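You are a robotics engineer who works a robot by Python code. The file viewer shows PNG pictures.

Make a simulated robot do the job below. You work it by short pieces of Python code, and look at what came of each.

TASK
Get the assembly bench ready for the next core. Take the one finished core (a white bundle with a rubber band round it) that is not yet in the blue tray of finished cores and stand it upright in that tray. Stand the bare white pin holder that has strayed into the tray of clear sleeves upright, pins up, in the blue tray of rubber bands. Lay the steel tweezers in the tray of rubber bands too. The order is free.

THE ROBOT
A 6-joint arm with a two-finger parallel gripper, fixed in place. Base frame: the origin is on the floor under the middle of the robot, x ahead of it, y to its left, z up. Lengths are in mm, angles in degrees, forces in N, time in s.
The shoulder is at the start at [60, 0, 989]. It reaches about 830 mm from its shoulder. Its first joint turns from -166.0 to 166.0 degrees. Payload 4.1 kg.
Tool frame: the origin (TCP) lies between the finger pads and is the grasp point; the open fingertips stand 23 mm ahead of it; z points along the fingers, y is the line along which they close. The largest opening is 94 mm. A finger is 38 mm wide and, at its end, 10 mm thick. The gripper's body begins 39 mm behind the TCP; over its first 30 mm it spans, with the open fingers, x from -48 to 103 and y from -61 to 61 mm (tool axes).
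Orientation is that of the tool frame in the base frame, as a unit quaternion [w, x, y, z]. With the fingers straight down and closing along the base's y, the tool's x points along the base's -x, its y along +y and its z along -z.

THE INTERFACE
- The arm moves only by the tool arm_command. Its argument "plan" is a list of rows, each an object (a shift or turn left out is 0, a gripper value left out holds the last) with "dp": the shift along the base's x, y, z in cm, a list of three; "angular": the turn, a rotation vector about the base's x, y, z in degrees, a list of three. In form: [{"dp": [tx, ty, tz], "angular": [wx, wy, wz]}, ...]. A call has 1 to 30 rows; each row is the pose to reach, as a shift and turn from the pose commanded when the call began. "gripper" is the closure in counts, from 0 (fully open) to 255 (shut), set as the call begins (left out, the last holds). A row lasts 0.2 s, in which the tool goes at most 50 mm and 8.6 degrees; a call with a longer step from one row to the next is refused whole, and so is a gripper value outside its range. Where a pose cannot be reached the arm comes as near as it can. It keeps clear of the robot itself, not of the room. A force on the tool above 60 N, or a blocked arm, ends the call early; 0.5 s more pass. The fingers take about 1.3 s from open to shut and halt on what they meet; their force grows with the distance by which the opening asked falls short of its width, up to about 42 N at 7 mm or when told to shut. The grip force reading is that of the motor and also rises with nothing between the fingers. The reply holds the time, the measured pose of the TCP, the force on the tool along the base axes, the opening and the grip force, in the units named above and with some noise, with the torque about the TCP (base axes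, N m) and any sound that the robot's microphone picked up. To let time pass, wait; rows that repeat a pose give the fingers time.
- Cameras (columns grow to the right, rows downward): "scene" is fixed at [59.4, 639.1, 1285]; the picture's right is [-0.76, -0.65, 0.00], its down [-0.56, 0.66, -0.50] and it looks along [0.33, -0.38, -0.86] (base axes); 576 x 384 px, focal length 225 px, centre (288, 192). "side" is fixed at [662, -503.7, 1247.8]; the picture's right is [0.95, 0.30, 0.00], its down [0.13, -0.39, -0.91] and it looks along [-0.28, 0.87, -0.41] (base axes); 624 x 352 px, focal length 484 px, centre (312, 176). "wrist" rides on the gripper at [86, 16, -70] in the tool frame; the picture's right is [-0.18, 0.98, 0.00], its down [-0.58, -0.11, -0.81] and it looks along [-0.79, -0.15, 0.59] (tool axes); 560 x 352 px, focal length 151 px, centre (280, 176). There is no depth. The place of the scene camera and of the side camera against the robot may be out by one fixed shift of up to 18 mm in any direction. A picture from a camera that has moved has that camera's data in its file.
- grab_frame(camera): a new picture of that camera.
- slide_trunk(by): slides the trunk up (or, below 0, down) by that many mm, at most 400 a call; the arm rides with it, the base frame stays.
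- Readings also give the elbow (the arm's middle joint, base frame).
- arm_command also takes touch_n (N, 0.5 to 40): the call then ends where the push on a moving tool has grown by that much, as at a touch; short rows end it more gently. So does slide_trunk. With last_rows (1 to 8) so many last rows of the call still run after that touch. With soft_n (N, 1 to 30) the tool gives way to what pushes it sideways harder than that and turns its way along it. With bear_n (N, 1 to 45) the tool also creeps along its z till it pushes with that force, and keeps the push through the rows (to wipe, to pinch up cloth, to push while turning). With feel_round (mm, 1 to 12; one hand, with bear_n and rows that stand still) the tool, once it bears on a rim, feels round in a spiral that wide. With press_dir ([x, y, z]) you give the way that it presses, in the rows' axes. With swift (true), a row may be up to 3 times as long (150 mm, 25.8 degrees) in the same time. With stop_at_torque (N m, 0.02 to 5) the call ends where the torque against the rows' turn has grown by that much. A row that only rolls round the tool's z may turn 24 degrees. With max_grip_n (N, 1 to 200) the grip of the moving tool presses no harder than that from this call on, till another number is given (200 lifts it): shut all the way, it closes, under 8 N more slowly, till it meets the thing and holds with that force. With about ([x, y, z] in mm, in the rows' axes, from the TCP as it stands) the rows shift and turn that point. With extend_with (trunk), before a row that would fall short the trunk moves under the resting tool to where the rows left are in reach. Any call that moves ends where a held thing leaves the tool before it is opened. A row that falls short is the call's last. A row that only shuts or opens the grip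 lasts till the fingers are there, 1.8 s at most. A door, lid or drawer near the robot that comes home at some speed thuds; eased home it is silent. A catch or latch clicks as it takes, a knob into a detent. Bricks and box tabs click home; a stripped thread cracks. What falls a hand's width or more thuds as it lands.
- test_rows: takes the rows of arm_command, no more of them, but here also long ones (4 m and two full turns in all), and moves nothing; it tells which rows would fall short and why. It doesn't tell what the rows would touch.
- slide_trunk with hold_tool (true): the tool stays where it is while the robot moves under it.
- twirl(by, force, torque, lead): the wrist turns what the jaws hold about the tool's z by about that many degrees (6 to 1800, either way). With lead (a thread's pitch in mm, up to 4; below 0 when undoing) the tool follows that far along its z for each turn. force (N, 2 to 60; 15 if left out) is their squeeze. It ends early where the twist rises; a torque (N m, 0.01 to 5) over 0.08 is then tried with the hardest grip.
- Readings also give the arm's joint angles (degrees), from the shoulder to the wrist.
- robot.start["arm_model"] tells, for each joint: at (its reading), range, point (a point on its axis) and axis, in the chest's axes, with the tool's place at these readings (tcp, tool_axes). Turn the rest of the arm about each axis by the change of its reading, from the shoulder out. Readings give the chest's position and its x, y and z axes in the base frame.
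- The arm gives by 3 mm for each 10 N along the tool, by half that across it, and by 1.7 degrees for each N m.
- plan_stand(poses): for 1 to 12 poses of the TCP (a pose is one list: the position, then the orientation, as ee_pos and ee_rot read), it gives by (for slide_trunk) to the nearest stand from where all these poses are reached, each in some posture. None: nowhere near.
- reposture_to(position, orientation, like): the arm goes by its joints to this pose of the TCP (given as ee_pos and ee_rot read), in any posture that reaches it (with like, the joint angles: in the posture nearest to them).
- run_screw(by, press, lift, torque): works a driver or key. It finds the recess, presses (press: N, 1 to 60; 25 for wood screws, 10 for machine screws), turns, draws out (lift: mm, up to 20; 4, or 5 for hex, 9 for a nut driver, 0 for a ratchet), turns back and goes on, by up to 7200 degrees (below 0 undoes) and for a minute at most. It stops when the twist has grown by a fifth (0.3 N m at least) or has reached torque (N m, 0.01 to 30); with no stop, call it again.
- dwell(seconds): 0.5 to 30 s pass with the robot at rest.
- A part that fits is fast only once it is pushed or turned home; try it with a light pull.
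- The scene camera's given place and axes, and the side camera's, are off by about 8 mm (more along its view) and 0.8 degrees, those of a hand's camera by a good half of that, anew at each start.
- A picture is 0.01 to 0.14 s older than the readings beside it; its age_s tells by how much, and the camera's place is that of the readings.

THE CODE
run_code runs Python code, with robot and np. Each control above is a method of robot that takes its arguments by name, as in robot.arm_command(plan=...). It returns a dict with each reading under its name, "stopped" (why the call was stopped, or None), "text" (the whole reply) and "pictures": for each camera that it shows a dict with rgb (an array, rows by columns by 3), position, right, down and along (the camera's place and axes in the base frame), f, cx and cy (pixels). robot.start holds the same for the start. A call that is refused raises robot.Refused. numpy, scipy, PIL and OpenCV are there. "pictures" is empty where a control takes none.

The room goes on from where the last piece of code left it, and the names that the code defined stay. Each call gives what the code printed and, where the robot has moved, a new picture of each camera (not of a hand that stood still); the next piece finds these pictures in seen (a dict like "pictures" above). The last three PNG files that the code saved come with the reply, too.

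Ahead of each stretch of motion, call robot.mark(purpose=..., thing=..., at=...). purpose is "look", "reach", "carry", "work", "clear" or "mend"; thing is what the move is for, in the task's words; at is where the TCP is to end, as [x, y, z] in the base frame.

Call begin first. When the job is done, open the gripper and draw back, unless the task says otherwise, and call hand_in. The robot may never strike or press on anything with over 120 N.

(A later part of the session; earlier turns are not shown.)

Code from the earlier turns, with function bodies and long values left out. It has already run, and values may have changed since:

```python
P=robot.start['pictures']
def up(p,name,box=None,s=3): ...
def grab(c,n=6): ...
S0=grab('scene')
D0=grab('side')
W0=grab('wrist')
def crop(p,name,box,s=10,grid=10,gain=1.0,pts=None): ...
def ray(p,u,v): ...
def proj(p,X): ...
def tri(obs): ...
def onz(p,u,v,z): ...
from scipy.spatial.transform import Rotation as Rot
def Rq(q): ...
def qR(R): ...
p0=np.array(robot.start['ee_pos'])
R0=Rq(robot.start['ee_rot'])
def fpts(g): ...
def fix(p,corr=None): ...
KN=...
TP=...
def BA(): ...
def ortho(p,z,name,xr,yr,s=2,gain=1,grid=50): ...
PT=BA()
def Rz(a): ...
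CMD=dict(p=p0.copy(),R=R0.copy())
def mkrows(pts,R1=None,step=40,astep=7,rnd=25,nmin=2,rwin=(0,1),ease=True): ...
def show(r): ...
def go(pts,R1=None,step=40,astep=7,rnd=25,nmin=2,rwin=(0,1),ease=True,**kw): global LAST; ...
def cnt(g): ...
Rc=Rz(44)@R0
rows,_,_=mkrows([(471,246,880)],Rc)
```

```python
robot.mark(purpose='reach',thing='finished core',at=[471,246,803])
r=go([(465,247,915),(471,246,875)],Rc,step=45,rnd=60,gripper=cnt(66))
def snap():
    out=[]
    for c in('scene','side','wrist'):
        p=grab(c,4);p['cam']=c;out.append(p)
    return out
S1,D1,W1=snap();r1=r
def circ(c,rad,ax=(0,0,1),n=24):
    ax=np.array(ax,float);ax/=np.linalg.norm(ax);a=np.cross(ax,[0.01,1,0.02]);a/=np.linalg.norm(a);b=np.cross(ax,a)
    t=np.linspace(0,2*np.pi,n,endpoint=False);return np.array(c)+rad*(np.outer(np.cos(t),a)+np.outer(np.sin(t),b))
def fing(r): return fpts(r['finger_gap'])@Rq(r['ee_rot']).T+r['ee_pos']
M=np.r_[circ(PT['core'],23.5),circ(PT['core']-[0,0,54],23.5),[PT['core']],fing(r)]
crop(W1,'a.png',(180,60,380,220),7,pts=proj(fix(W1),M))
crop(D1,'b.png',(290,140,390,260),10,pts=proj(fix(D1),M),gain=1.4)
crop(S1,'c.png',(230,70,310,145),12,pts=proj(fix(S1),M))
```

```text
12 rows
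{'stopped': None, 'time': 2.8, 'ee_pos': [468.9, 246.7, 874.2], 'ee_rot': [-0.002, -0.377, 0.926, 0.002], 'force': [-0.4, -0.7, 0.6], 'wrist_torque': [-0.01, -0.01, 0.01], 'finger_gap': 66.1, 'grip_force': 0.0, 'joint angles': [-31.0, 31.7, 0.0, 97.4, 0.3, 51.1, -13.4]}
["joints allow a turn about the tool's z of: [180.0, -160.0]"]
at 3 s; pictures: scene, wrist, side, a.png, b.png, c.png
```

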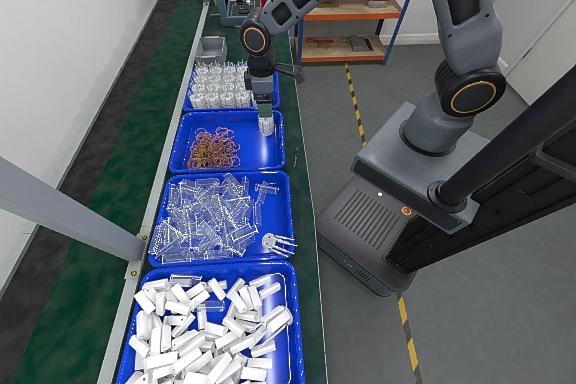

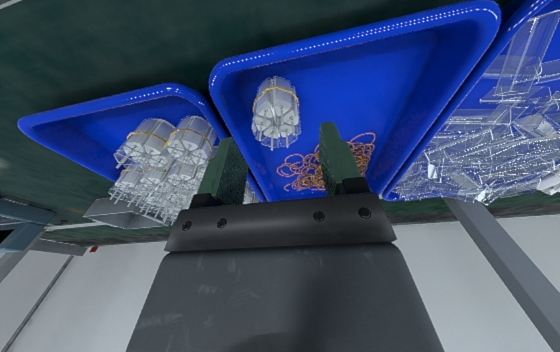

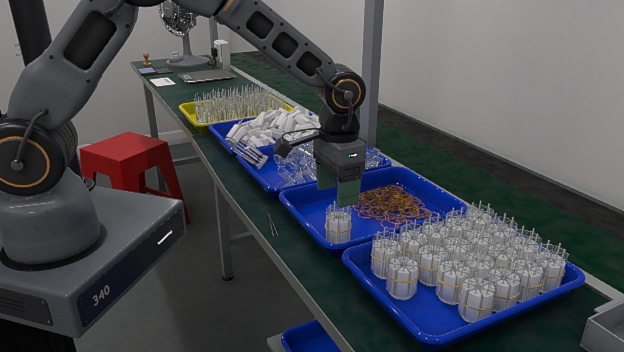

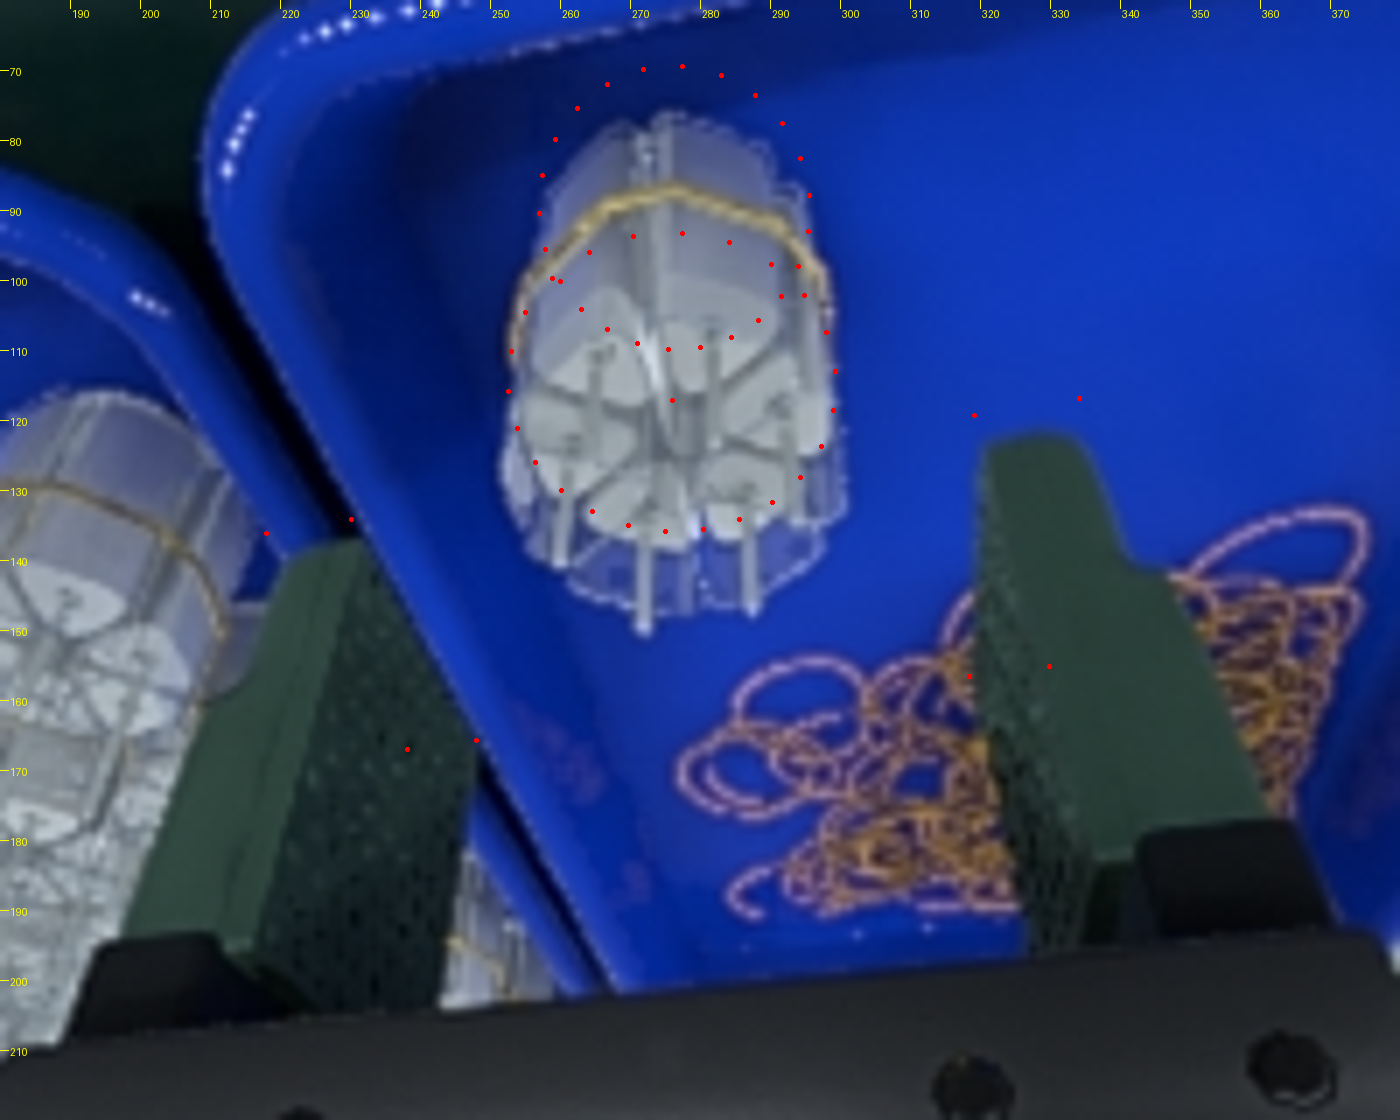

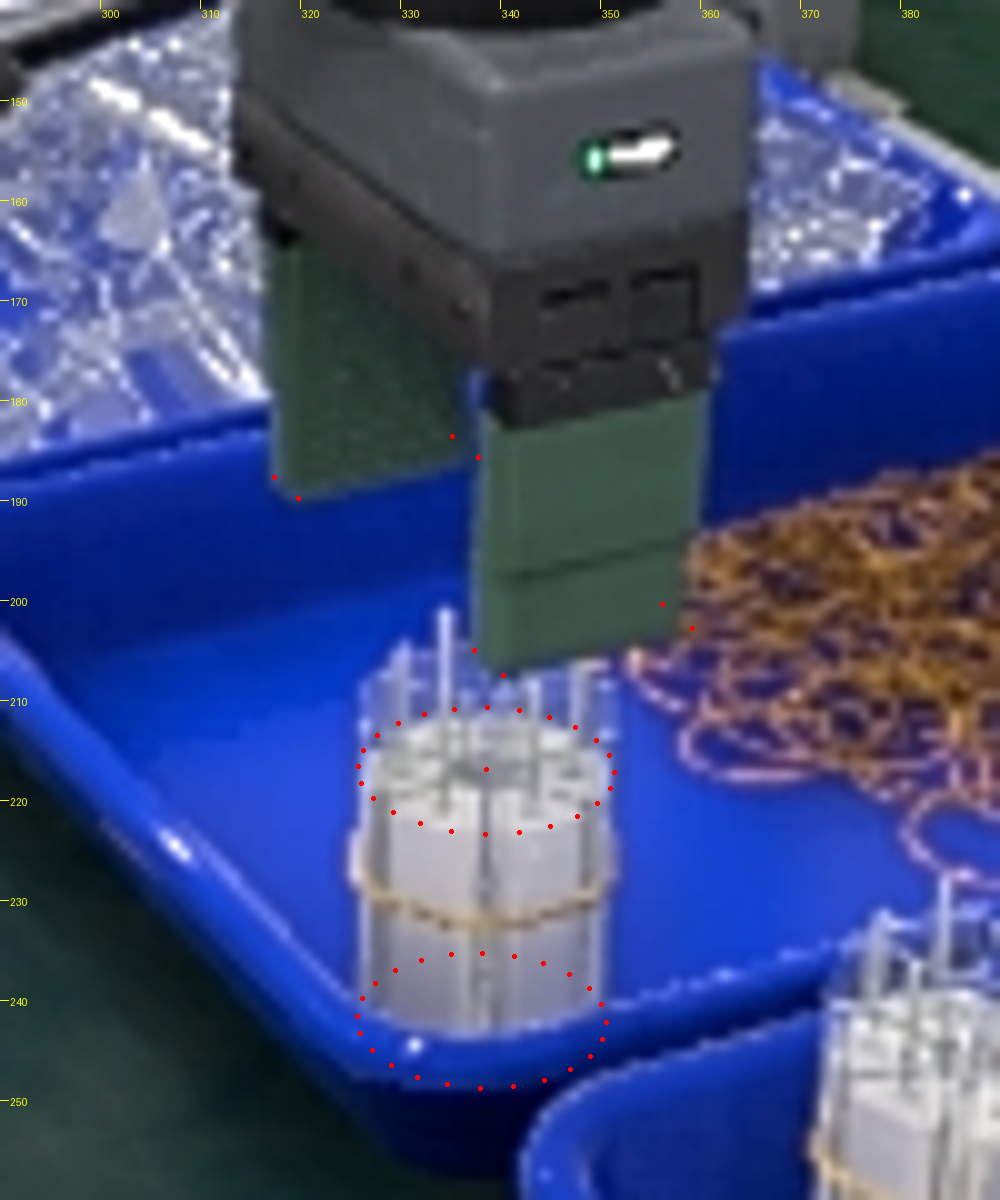

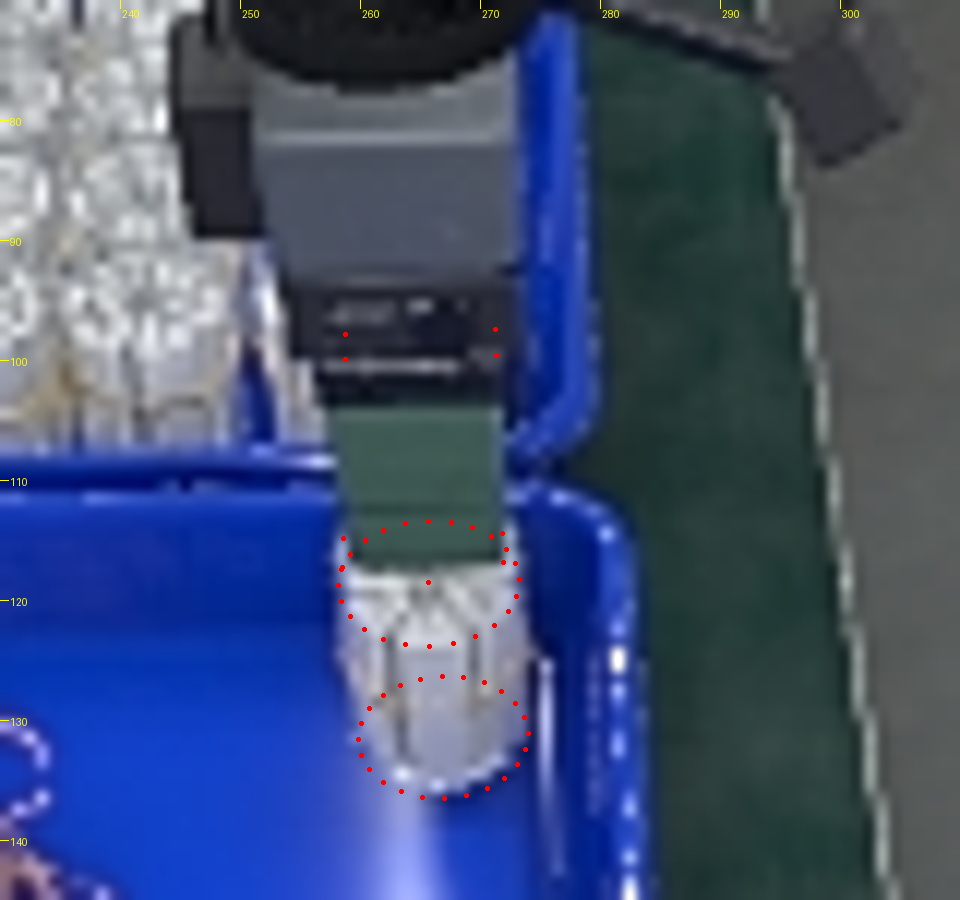

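```python
def camtool(p,r):
    R=Rq(r['ee_rot']);return R.T@(p['position']-r['ee_pos']), R.T@np.c_[p['right'],p['down'],p['along']]
print(camtool(P['wrist'],robot.start),camtool(W0,robot.start)[0],camtool(W1,r1))
if r1['pictures']: print(camtool(r1['pictures']['wrist'],r1))
for i in range(3):
    g=robot.grab_frame(camera='wrist');print(g.keys(),{k:v for k,v in g['pictures']['wrist'].items() if k!='rgb'})
print({k:v for k,v in W1.items() if k!='rgb'})
print(r1['text'])
```

```text
(array([ 86.5,  15.6, -69.1]), array([[-0.18, -0.58, -0.79],
       [ 0.98, -0.11, -0.15],
       [ 0.  , -0.81,  0.59]])) [ 86.5  15.6 -69.1] (array([ 85.  ,  16.8 , -69.93]), array([[-0.19, -0.58, -0.79],
       [ 0.98, -0.11, -0.15],
       [ 0.  , -0.81,  0.59]]))
dict_keys(['stopped', 'text', 'taken', 'pictures']) {'position': array([396.7, 199.2, 944.4]), 'right': array([-0.55,  0.83,  0.  ]), 'down': array([0.5 , 0.33, 0.8 ]), 'along': array([ 0.67,  0.45, -0.59]), 'f': 150.6, 'cx': 280.0, 'cy': 176.0, 'age_s': 0.033}
dict_keys(['stopped', 'text', 'taken', 'pictures']) {'position': array([396.7, 199.2, 944.4]), 'right': array([-0.55,  0.83,  0.  ]), 'down': array([0.5 , 0.33, 0.8 ]), 'along': array([ 0.67,  0.45, -0.59]), 'f': 150.6, 'cx': 280.0, 'cy': 176.0, 'age_s': 0.033}
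dict_keys(['stopped', 'text', 'taken', 'pictures']) {'position': array([396.7, 199.2, 944.4]), 'right': array([-0.55,  0.83,  0.  ]), 'down': array([0.5 , 0.33, 0.8 ]), 'along': array([ 0.67,  0.45, -0.59]), 'f': 150.6, 'cx': 280.0, 'cy': 176.0, 'age_s': 0.033}
{'position': array([396.7, 199.2, 944.4]), 'right': array([-0.55,  0.83,  0.  ]), 'down': array([0.5 , 0.33, 0.8 ]), 'along': array([ 0.67,  0.45, -0.59]), 'f': 150.6, 'cx': 280.0, 'cy': 176.0, 'age_s': 0.033, 'cam': 'wrist'}
time: 2.8
ee_pos: [468.9, 246.7, 874.2]
ee_rot: [-0.002, -0.377, 0.926, 0.002]
force: [-0.4, -0.7, 0.6]
wrist_torque: [-0.01, -0.01, 0.01]
finger_gap: 66.1
grip_force: 0.0
joint angles: [-31.0, 31.7, 0.0, 97.4, 0.3, 51.1, -13.4]
elbow: [226.5, 99.3, 1232.7]
joints allow a turn about the tool's z of: [180.0, -160.0]
trunk travel left (down, up): [-419.0, 171.0]
chest position: [0.5, 0.7, 988.5]
chest axes: [[1.0, 0.0, -0.0001], [0.0, 1.0, -0.0002], [0.0001, 0.0002, 1.0]]
at 3 s; pictures: none, as the robot has not moved
```

```python
CT,CM=camtool(P['wrist'],robot.start)
def toolpose(W):
    M=np.c_[W['right'],W['down'],W['along']];R=M@np.linalg.inv(CM);U,_,Vt=np.linalg.svd(R);R=U@Vt
    return W['position']-R@CT,R
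pt1,Rt1=toolpose(W1);print(pt1,qR(Rt1))
def tp(pose,x,y,z): return tuple(pose[0]+pose[1]@np.array([x,y,z]))
T1=(pt1,Rt1);h=33.05
KN+=[(D1,tp(T1,18.3,-h-10,23),(340,207.3),.7),(D1,tp(T1,-18.3,-h-10,23),(358.2,203),.7),(D1,tp(T1,18.3,h,23),(319.8,190.2),.7),(D1,tp(T1,18.3,h+10,23),(317.2,188.3),.7),
(S1,tp(T1,18.3,h+10,23),(272,117),.7),(S1,tp(T1,-18.3,h+10,23),(259.2,117.5),.7)]
TP['core'].append((W1,275.7,121.5))
TP.update(q1=[(D0,334.5,200.7),(W1,293,134)],q2=[(D0,343.7,201),(W1,287.4,147.7)],q3=[(D0,348.3,204.8),(W1,271.8,150.3)])
PT=BA()
ortho(W1,788,'a.png',(300,760),(-20,460),2.5)
ortho(W1,806,'b.png',(420,760),(20,320),4)
crop(W1,'c.png',(0,60,240,240),6,gain=1.3)
```

```text
[469.41 248.29 875.09] [np.float64(-0.0015004073676601756), np.float64(-0.3755385843850101), np.float64(0.9268047530749648), np.float64(0.0012124741181547616)]
scene [ 11.48 -14.52  -4.07   0.38   0.1   -0.62]
side [ 1.38  0.16 -6.7  -0.3  -0.1  -0.03]
wrist [ 0.18 -0.27  0.12 -0.49  0.48  0.34]
tj [307.9  302.73 758.35] [(0.0, -0.2), (-0.0, 0.1), (0.2, -0.1)]
t1 [354.48 238.54 751.78] [(-0.3, 1.1), (-0.0, -0.1), (-0.8, 0.4)]
t2 [348.52 232.65 752.16] [(0.3, -0.5), (0.0, 0.1), (0.6, -0.2)]
core [474.32 247.97 808.37] [(0.1, -0.2), (0.6, -0.1), (0.1, 0.3), (0.1, -0.3)]
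disc [202.73 519.55 774.1 ] [(-0.1, -0.0), (-0.2, 0.1), (0.0, 0.1)]
pA [137.88 493.55 806.05] [(0.3, 0.5), (-0.0, 0.3), (-0.0, -0.0)]
pB [133.3  510.6  802.64] [(-0.1, -0.0), (0.1, 0.1), (-0.2, 0.2)]
pC [138.14 526.06 812.58] [(0.1, -0.3), (0.1, -0.1), (0.2, 0.1)]
ca [608.36 136.53 806.83] [(-0.4, -0.2), (-0.2, 0.1)]
cb [574.65 178.81 806.72] [(0.3, 0.1), (0.1, -0.1)]
cc [722.88 113.4  804.69] [(-0.1, -0.1), (-0.0, 0.0)]
screw [384.9  775.09 761.43] [(-0.0, -0.0), (0.0, -0.0)]
q1 [461.94 258.51 834.58] [(-0.1, 0.1), (0.0, 0.1)]
q2 [478.36 264.22 834.12] [(0.1, -0.1), (-0.0, -0.1)]
q3 [489.97 253.22 833.82] [(0.1, -0.2), (-0.0, -0.1)]
[(-0.1, -0.0), (-0.1, -0.2), (0.0, 0.0), (0.0, -0.0), (-0.0, -0.1), (0.1, 0.0), (0.1, 0.0), (-0.2, -0.0), (0.2, 0.1), (0.2, 0.3), (-0.3, 0.1), (-0.6, -0.2), (0.5, -0.3), (-0.8, 0.1), (-0.2, 0.4), (-0.2, 0.3), (-0.1, -0.2), (0.1, -0.5), (0.0, 0.2), (-0.0, 0.2)]
at 3 s; pictures: a.png, b.png, c.png
```

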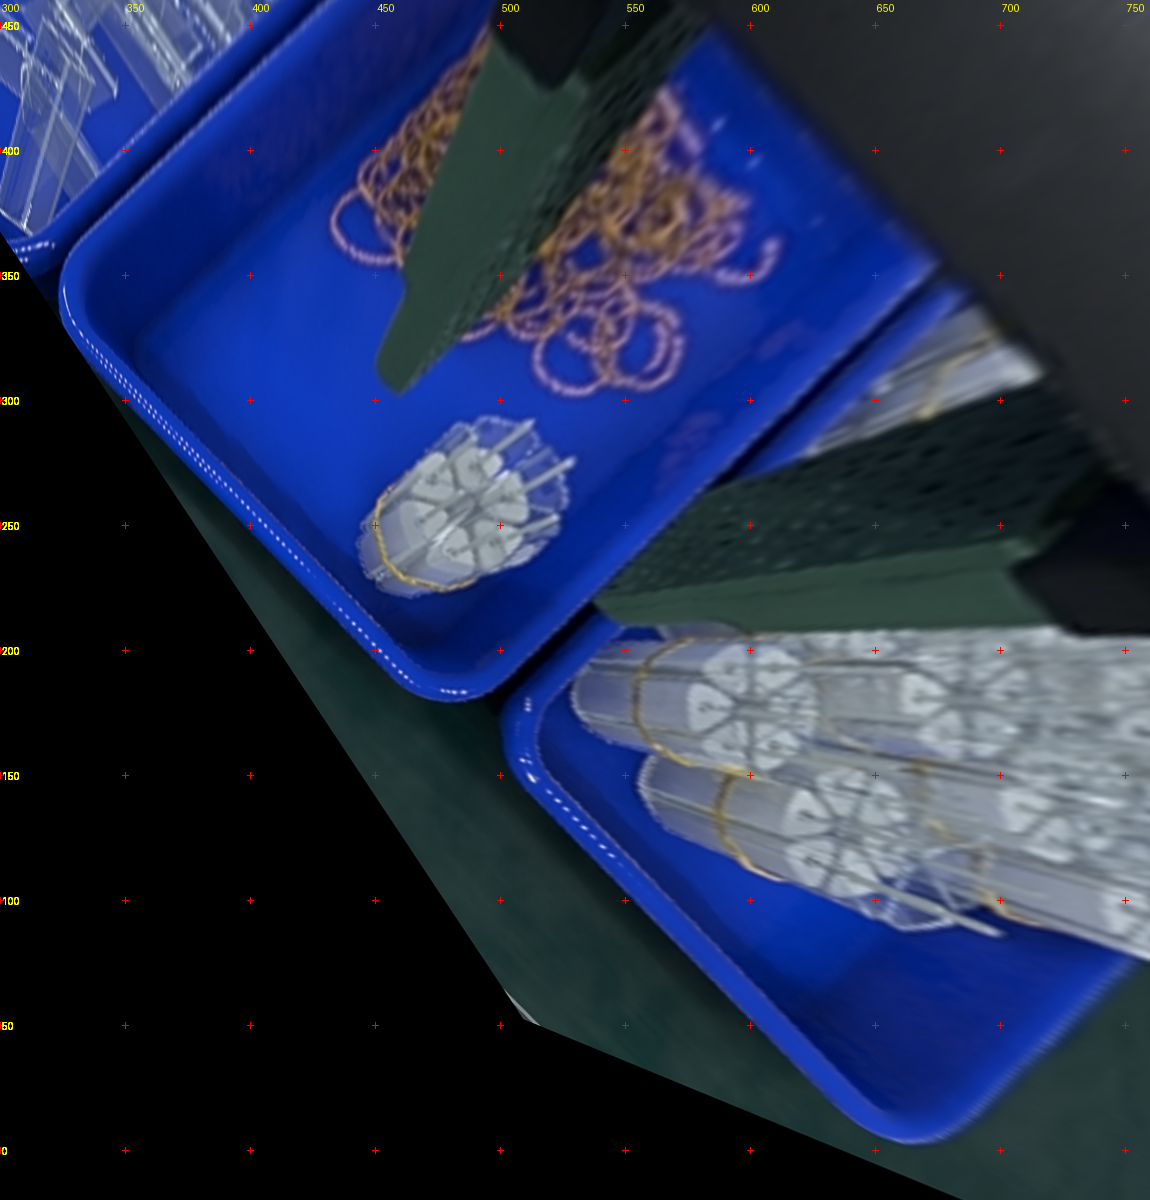

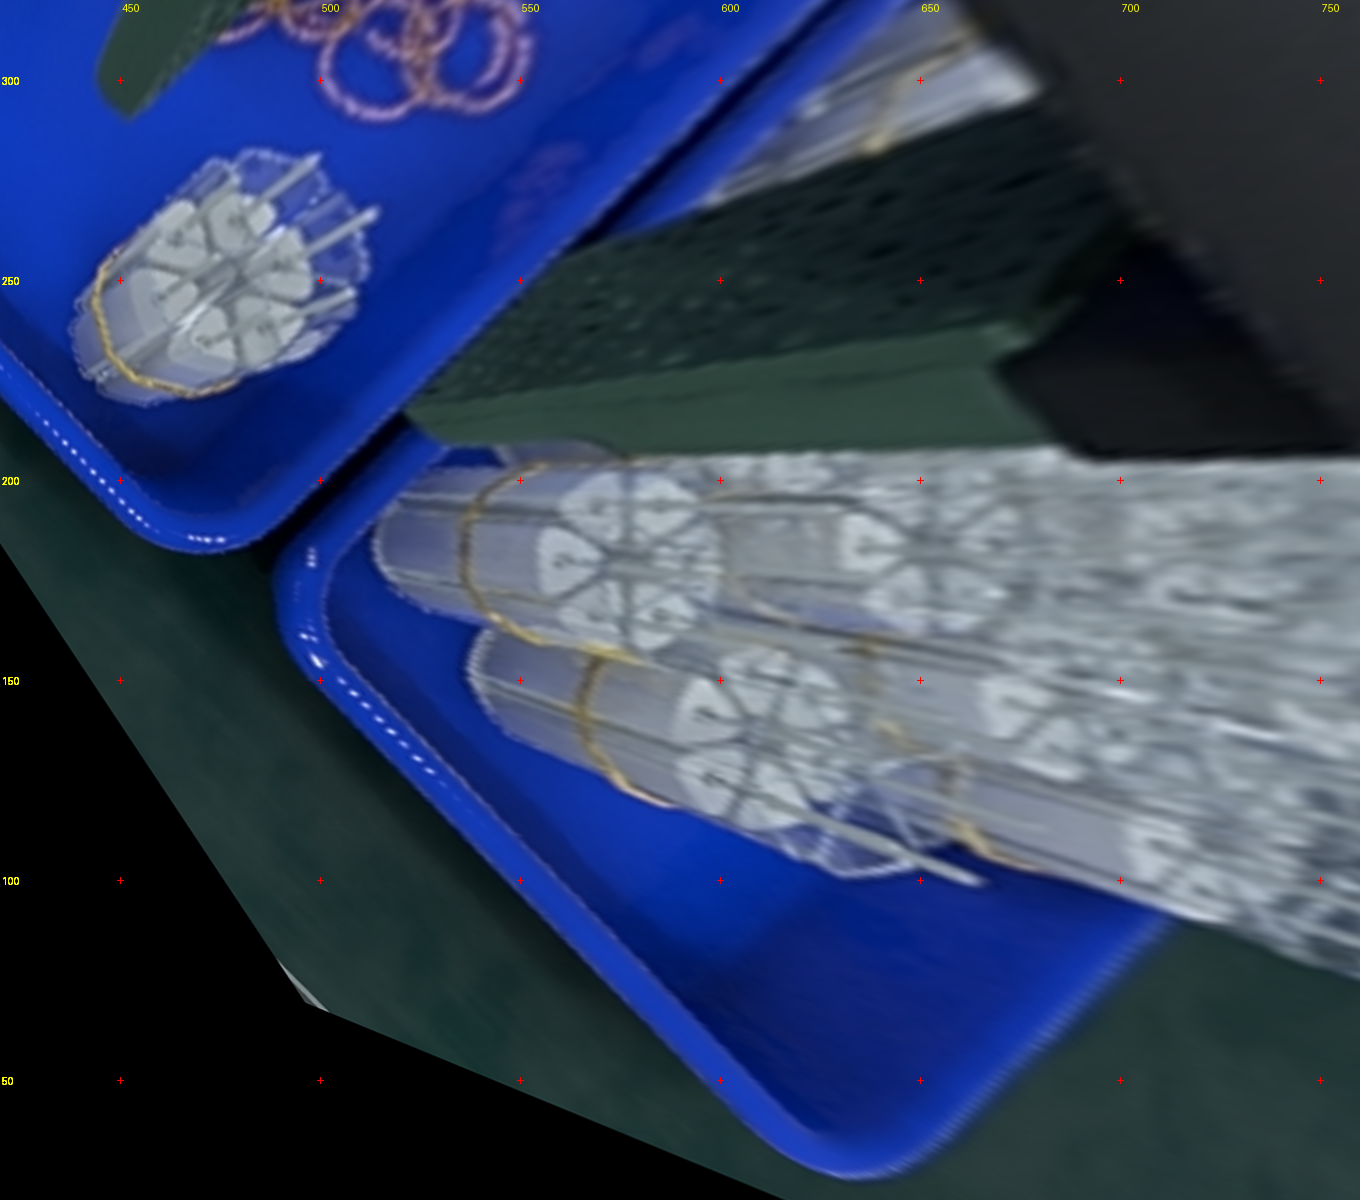

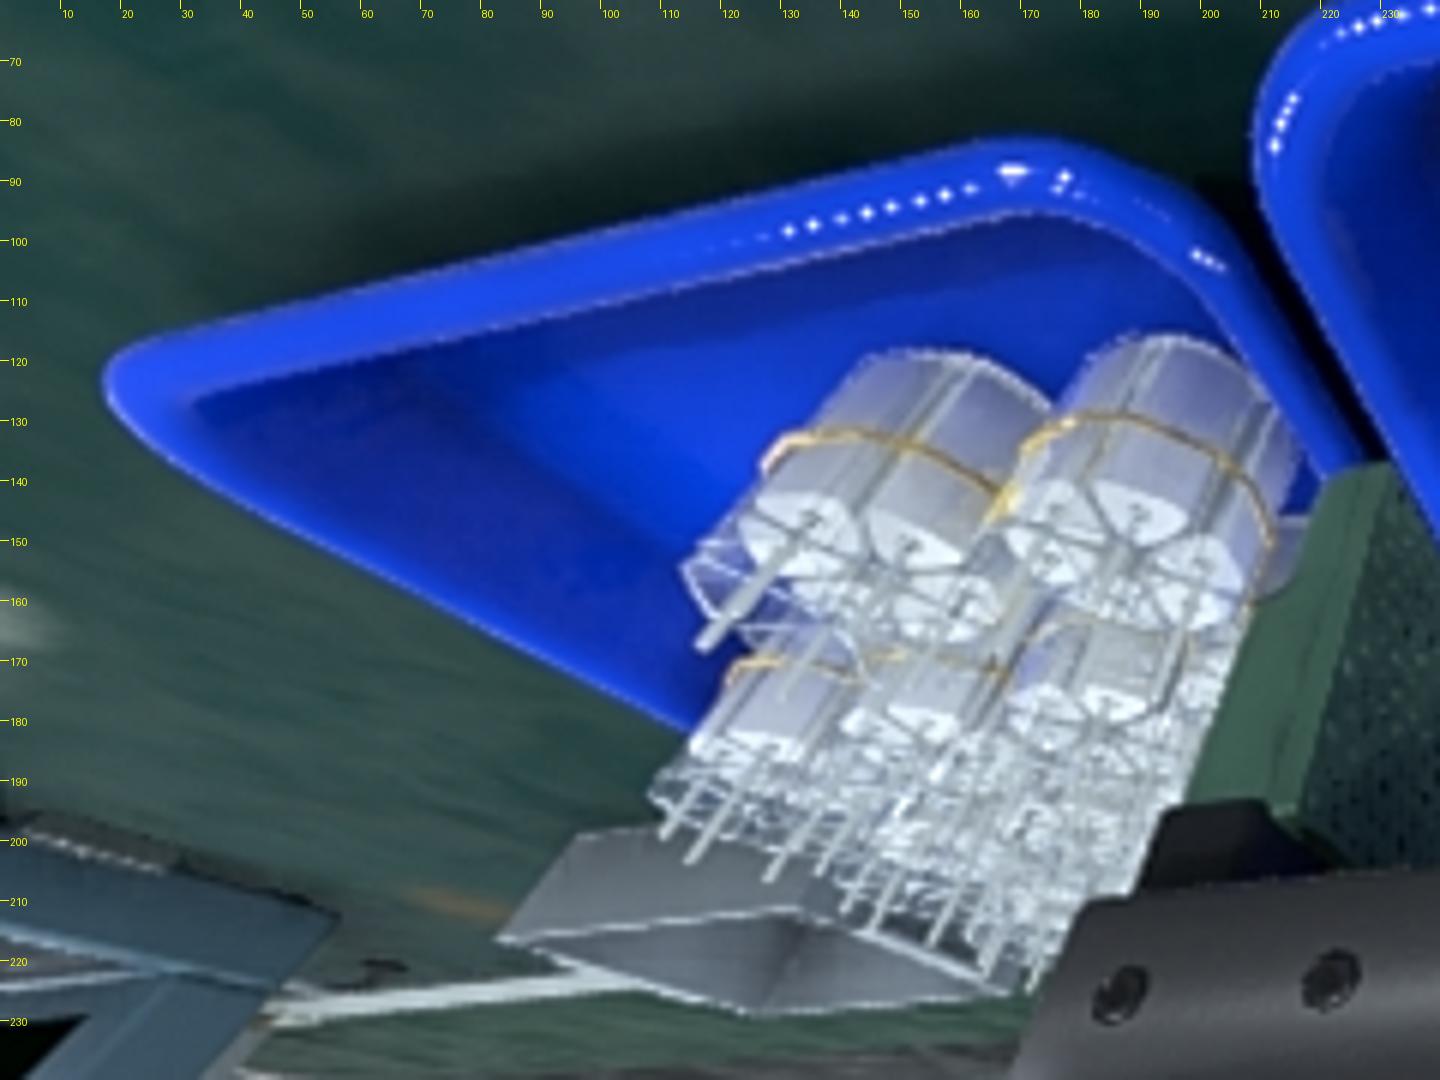

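```python
TP['ca'].append((W1,146.5,155.5));TP['cb'].append((W1,185.5,155))
TP['ring']=[(W1,294.3,162),(D0,388.5,224),(S0,228.5,134.5)]
PT=BA()
U=np.array([np.sin(np.radians(44)),-np.cos(np.radians(44)),0]);V=np.array([np.cos(np.radians(44)),np.sin(np.radians(44)),0])
def uv(X): X=np.array(X);return np.round([X@U,X@V,X[2]],1)
def xy(u,v,z): return u*U+v*V+[0,0,z]
for k in('ca','cb','cc','core','tj','t1'): print(k,uv(PT[k]))
print('floor corner',uv(onz(fix(W1),77,124,753)),uv(onz(fix(W1),112,153,753)),uv(onz(fix(W1),170,105,753)),'rim in',uv(onz(fix(W1),30,127,789)),uv(onz(fix(W1),100,110.5,789)))
r=go([(475.5,246.8,850),(475.5,246.8,805)],step=20)
r=robot.arm_command(plan=[{}],gripper=255,max_grip_n=15);show(r)
```

```text
scene [ 10.97 -14.23  -4.84   0.41   0.1   -0.5 ]
side [-1.02  0.22 -8.25 -0.29  0.06 -0.11]
wrist [ 0.12 -0.3   0.27 -0.47  0.5   0.47]
tj [308.17 302.94 758.21] [(-0.0, -0.1), (-0.1, 0.1), (0.2, -0.0)]
t1 [354.66 238.76 751.56] [(-0.3, 1.3), (-0.1, -0.1), (-0.8, 0.5)]
t2 [348.71 232.79 751.96] [(0.2, -0.4), (-0.0, 0.1), (0.6, -0.1)]
core [474.28 248.02 808.43] [(0.1, -0.0), (0.4, -0.1), (0.1, 0.4), (0.0, -0.2)]
disc [203.26 520.15 774.03] [(-0.1, 0.0), (-0.2, 0.1), (0.0, 0.1)]
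pA [138.29 494.16 805.89] [(0.2, 0.5), (-0.0, 0.3), (-0.0, -0.0)]
pB [133.73 511.24 802.5 ] [(-0.1, -0.0), (0.1, 0.1), (-0.3, 0.1)]
pC [138.59 526.72 812.46] [(0.0, -0.3), (0.1, -0.1), (0.2, 0.1)]
ca [608.41 136.2  806.7 ] [(-0.4, 0.0), (-0.4, 0.3), (-0.0, 0.2)]
cb [575.89 177.84 808.49] [(0.1, -0.4), (0.6, -0.5), (0.1, -0.9)]
cc [723.33 112.52 805.32] [(-0.1, -0.1), (-0.0, 0.0)]
screw [385.68 775.43 762.21] [(0.0, 0.0), (-0.0, 0.0)]
q1 [462.   258.64 834.47] [(-0.2, 0.2), (0.0, 0.1)]
q2 [478.47 264.36 833.99] [(-0.0, 0.0), (0.0, 0.0)]
q3 [490.06 253.35 833.68] [(0.0, -0.0), (-0.0, -0.0)]
ring [556.85 341.71 756.57] [(0.2, -0.6), (1.3, -0.3), (0.5, -0.2)]
[(-0.1, -0.1), (-0.1, -0.3), (0.2, -0.0), (0.2, -0.1), (0.1, -0.1), (0.1, 0.1), (0.1, 0.1), (-0.2, -0.1), (0.1, 0.3), (0.0, 0.5), (-0.3, 0.0), (-0.5, -0.2), (0.5, -0.5), (-0.9, 0.4), (-0.2, 0.4), (-0.3, 0.4), (-0.2, -0.2), (-0.1, -0.4), (0.0, 0.4), (-0.0, 0.3)]
ca [324.7 532.3 806.7]
cb [272.1 537.8 808.5]
cc [421.5 598.5 805.3]
core [151.1 513.5 808.4]
tj [ -3.8 432.1 758.2]
t1 [ 74.6 421.  751.6]
floor corner [438.9 500.4 753. ] [451.9 557.4 753. ] [288.3 500.7 753. ] rim in [439.2 478.9 789. ] [336.7 477.5 789. ]
5 rows
{'stopped': None, 'time': 4.2, 'ee_pos': [475.6, 247.0, 802.1], 'ee_rot': [-0.001, -0.376, 0.927, 0.001], 'force': [0.5, -1.1, 0.0], 'wrist_torque': [-0.02, 0.02, -0.01], 'finger_gap': 66.1, 'grip_force': 0.0, 'joint angles': [-30.8, 40.2, 0.0, 97.2, 0.3, 42.7, -13.6]}
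["joints allow a turn about the tool's z of: [180.0, -160.0]"]
{'stopped': None, 'time': 6.4, 'ee_pos': [475.6, 246.5, 802.4], 'ee_rot': [-0.001, -0.376, 0.927, 0.001], 'force': [0.0, 0.9, 0.3], 'wrist_torque': [0.05, -0.01, -0.06], 'finger_gap': 47.3, 'grip_force': 12.4, 'joint angles': [-30.7, 40.1, 0.0, 97.3, 0.3, 42.7, -13.5]}
['mean force: [-0.01, -0.02, 0.14]', "joints allow a turn about the tool's z of: [180.0, -160.0]"]
at 6 s; pictures: scene, wrist, side
```

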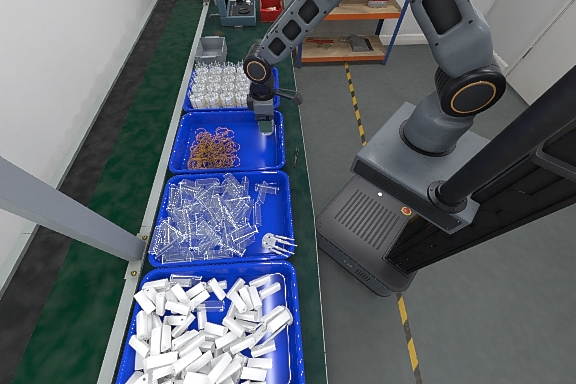

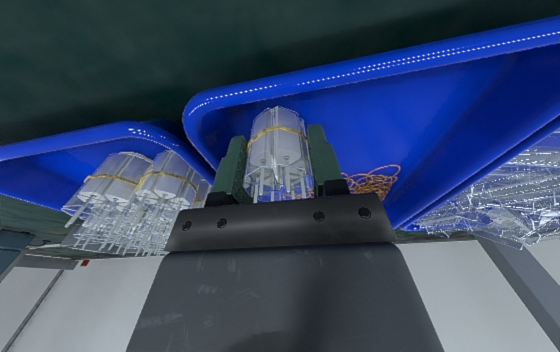

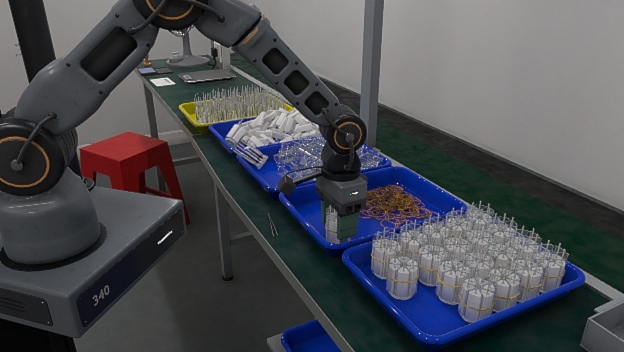

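```python
S2,D2,W2=snap()
tg=xy(402,537,803);print(tg)
robot.mark(purpose='carry',thing='finished core',at=tg.round(0).tolist())
r=go([(475.5,246.8,912),(tg[0],tg[1],912),(tg[0],tg[1],888)],step=36,rnd=35)
S3,D3,W3=snap()
pt,Rt=toolpose(W3);print(pt,uv(pt))
M=np.r_[circ([pt[0],pt[1],754],24),circ([pt[0],pt[1],pt[2]-48.4],24)]
crop(W3,'a.png',(160,20,400,220),6,pts=proj(fix(W3),M),gain=1.2)
crop(D3,'b.png',(340,190,520,352),7,pts=proj(fix(D3),M),gain=1.4)
```

```text
[665.54  83.86 803.  ]
13 rows
{'stopped': None, 'time': 9.4, 'ee_pos': [664.1, 84.8, 888.1], 'ee_rot': [-0.002, -0.376, 0.927, 0.001], 'force': [0.2, -0.4, 0.5], 'wrist_torque': [-0.03, 0.0, -0.01], 'finger_gap': 47.3, 'grip_force': 12.2, 'joint angles': [-7.9, 55.9, 0.0, 51.9, 0.1, 72.5, -36.2]}
["joints allow a turn about the tool's z of: [200.0, -130.0]"]
[663.35  84.56 889.4 ] [400.  535.9 889.4]
at 9 s; pictures: scene, wrist, side, a.png, b.png
```

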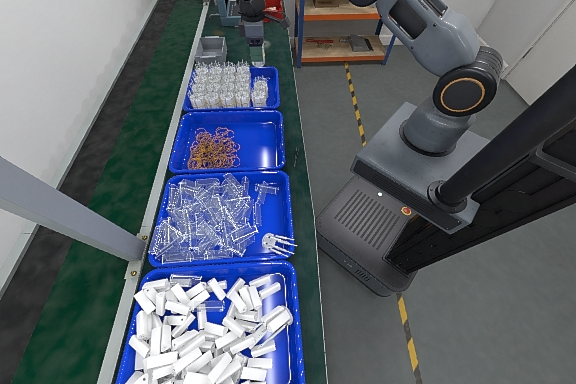

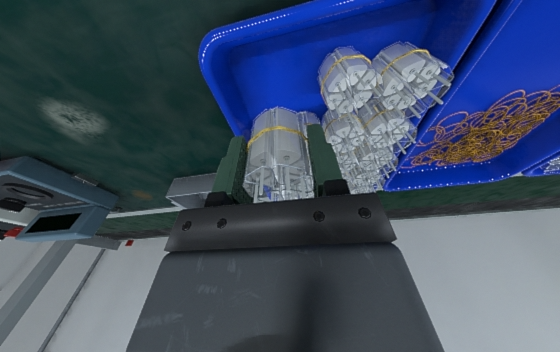

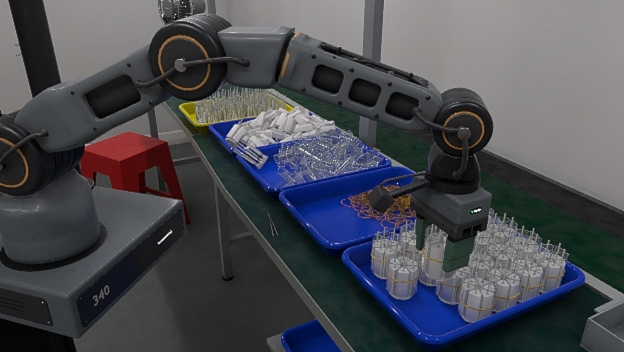

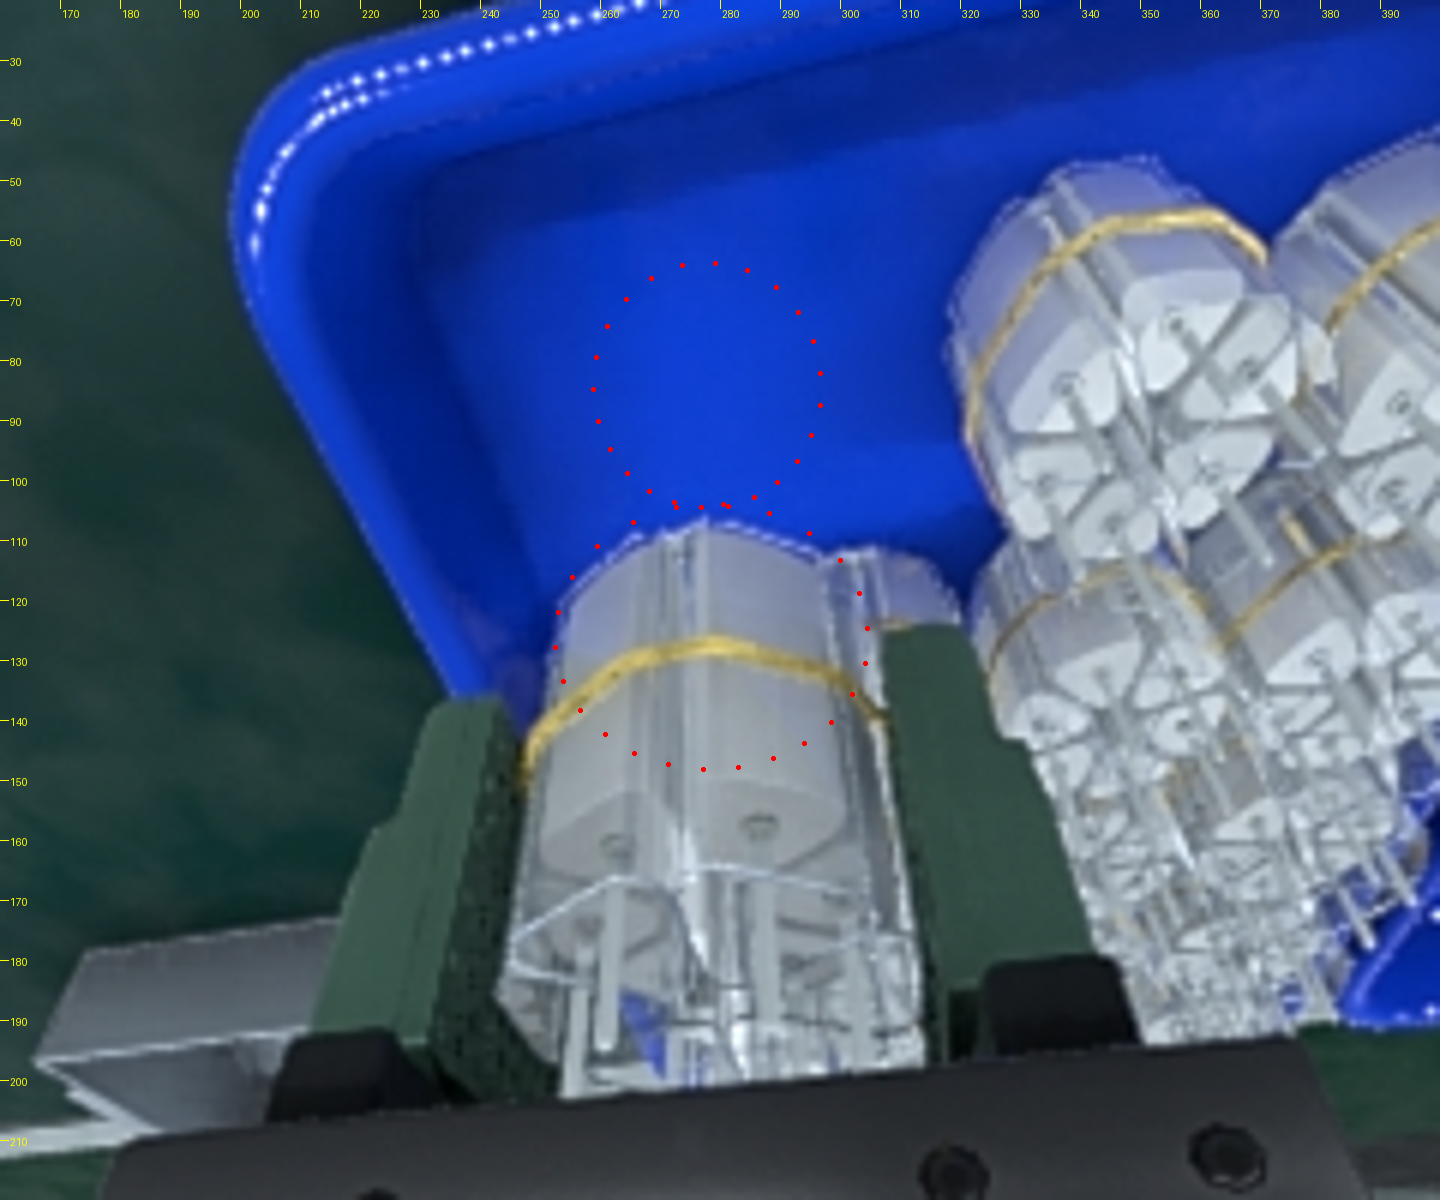

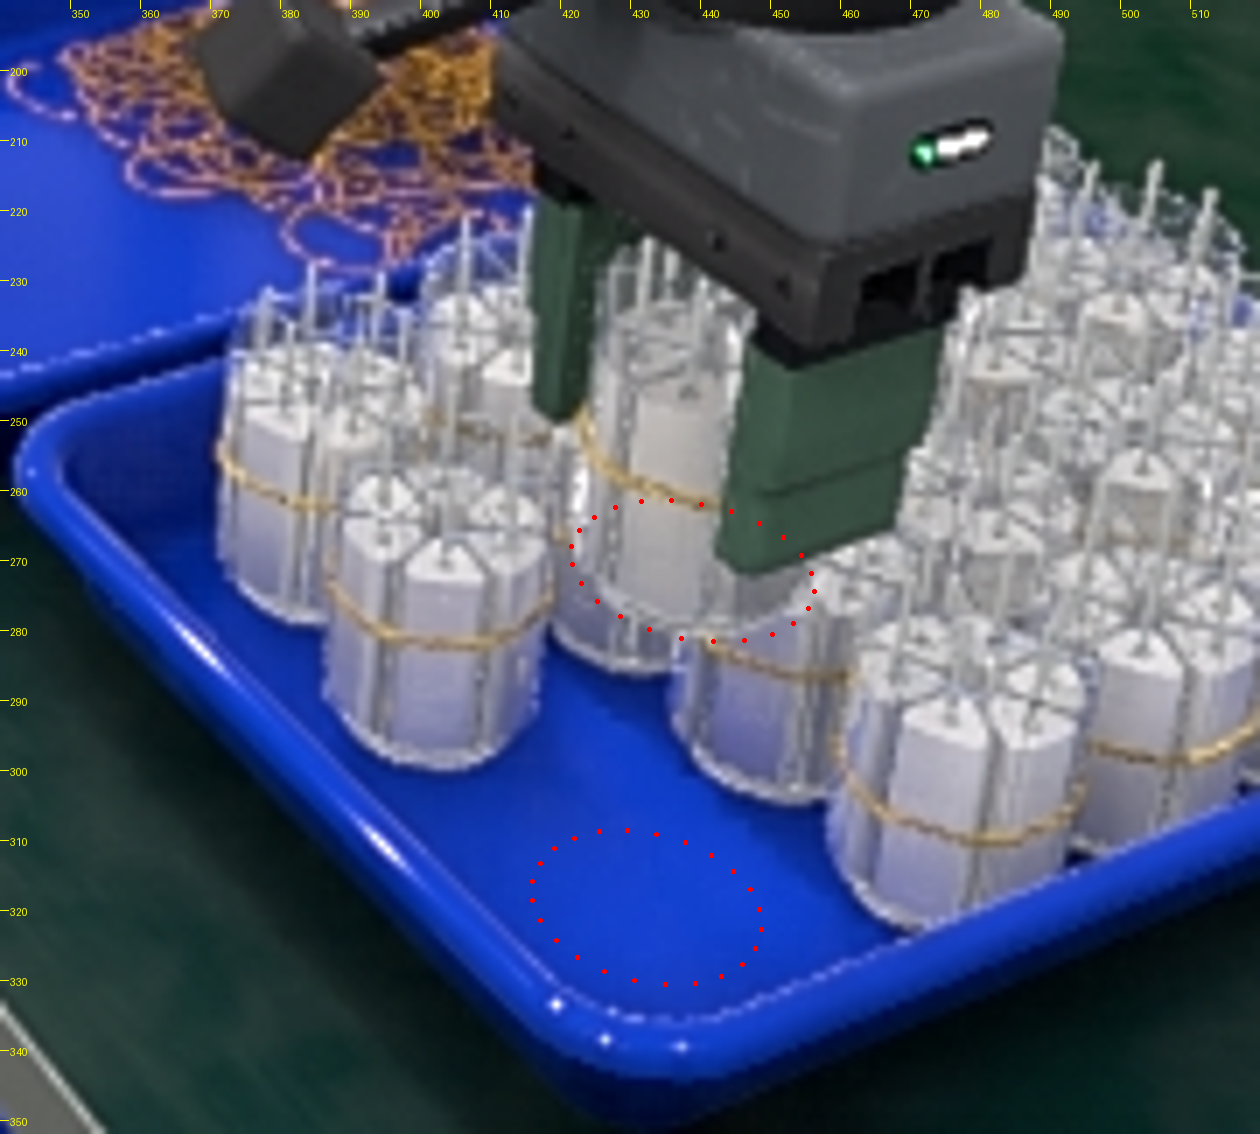

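```python
tg=xy(405,537,803)
r=go([(tg[0],tg[1],813)],step=22)
r=go([(tg[0],tg[1],798)],step=1.6,ease=False,touch_n=2.5)
```

```text
5 rows
{'stopped': None, 'time': 10.7, 'ee_pos': [666.7, 80.5, 811.4], 'ee_rot': [-0.001, -0.376, 0.927, 0.001], 'force': [0.8, 0.7, -0.3], 'wrist_torque': [0.0, -0.01, 0.0], 'finger_gap': 47.3, 'grip_force': 12.7, 'joint angles': [-7.6, 62.5, 0.0, 53.0, 0.1, 64.7, -36.5]}
["joints allow a turn about the tool's z of: [200.0, -130.0]"]
10 rows
{'stopped': "stopped in row 8: the force on the tool changed by as much as was asked; the commanded pose now lies on the row's line, as far along as the tool got", 'time': 12.9, 'ee_pos': [666.7, 81.3, 804.0], 'ee_rot': [-0.001, -0.376, 0.927, 0.001], 'force': [0.6, 0.6, 0.0], 'wrist_torque': [-0.06, 0.01, 0.0], 'finger_gap': 47.3, 'grip_force': 11.9, 'joint angles': [-7.6, 63.2, 0.0, 53.0, 0.1, 64.0, -36.5]}
["joints allow a turn about the tool's z of: [200.0, -130.0]", "stopped in row 8: the force on the tool changed by as much as was asked; the commanded pose now lies on the row's line, as far along as the tool got"]
at 13 s; pictures: scene, wrist, side
```

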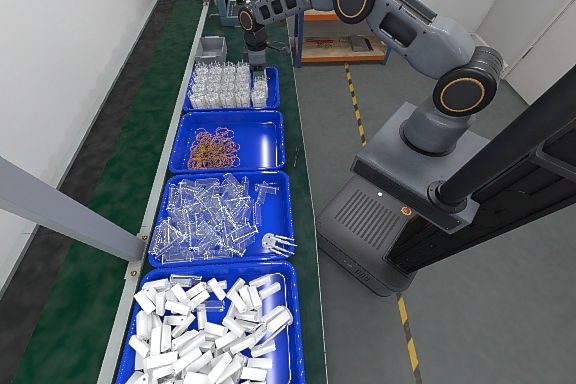

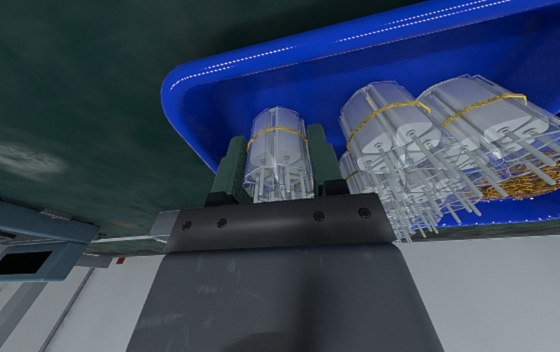

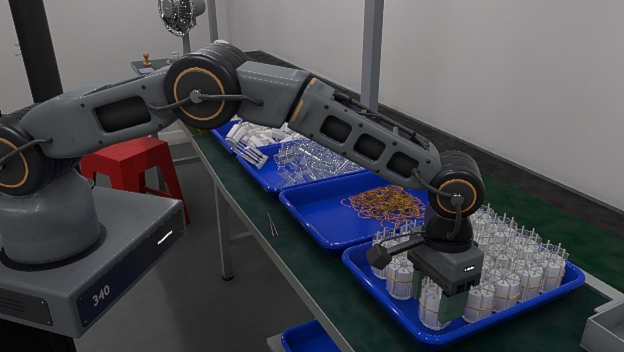

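```python
CMD['p']=np.array([tg[0],tg[1],804.0])
robot.mark(purpose='clear',thing='finished core',at=[round(tg[0]),round(tg[1]),885])
r=robot.arm_command(plan=[{}],gripper=cnt(60));show(r)
r=go([(tg[0],tg[1],885)],step=28)
Rt_=Rz(-57)@R0
tw=np.array([327,274,776.])
robot.mark(purpose='reach',thing='steel tweezers',at=tw.tolist())
rows,_,_=mkrows([(tw[0]+10,tw[1]-6,885),(tw[0],tw[1],825)],Rt_,step=45,astep=8.4,rnd=60);print(robot.test_rows(plan=rows)['text'])
r=go([(tw[0]+10,tw[1]-6,885),(tw[0],tw[1],825)],Rt_,step=45,astep=8.4,rnd=60,gripper=cnt(32))
S4,D4,W4=snap();T4=toolpose(W4);print(T4[0])
M=np.array([PT[k] for k in('tj','t1','t2')])
crop(W4,'a.png',(200,30,360,200),7,pts=proj(fix(W4),M),gain=1.6)
crop(D4,'b.png',(340,190,520,352),7,gain=1.4)
crop(D4,'c.png',(230,150,320,250),11,gain=2,pts=proj(fix(D4),M))
```

```text
{'stopped': None, 'time': 13.6, 'ee_pos': [666.7, 81.4, 803.9], 'ee_rot': [-0.001, -0.376, 0.927, 0.001], 'force': [0.0, 0.6, 0.6], 'wrist_torque': [-0.02, 0.02, 0.01], 'finger_gap': 60.4, 'grip_force': 0.1, 'joint angles': [-7.6, 63.3, 0.0, 52.9, 0.1, 64.0, -36.5]}
['mean force: [0.12, 0.1, 0.36]', "joints allow a turn about the tool's z of: [200.0, -130.0]"]
4 rows
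{'stopped': None, 'time': 14.9, 'ee_pos': [667.1, 82.3, 884.7], 'ee_rot': [-0.001, -0.376, 0.927, 0.001], 'force': [0.2, 0.0, 0.6], 'wrist_torque': [0.0, 0.03, -0.02], 'finger_gap': 60.4, 'grip_force': 0.1, 'joint angles': [-7.6, 56.8, 0.0, 50.7, 0.1, 72.6, -36.5]}
["joints allow a turn about the tool's z of: [200.0, -130.0]"]
every row is in reach
15 rows
{'stopped': None, 'time': 18.4, 'ee_pos': [328.0, 274.5, 823.2], 'ee_rot': [0.0, 0.478, 0.879, -0.001], 'force': [-0.4, 0.7, 1.3], 'wrist_torque': [0.02, 0.0, 0.0], 'finger_gap': 33.2, 'grip_force': 0.0, 'joint angles': [-45.7, 24.4, 0.0, 121.0, 0.0, 34.7, 102.7]}
["joints allow a turn about the tool's z of: [70.0, -270.0]"]
[327.81 273.72 825.1 ]
at 18 s; pictures: scene, wrist, side, a.png, b.png, c.png
```

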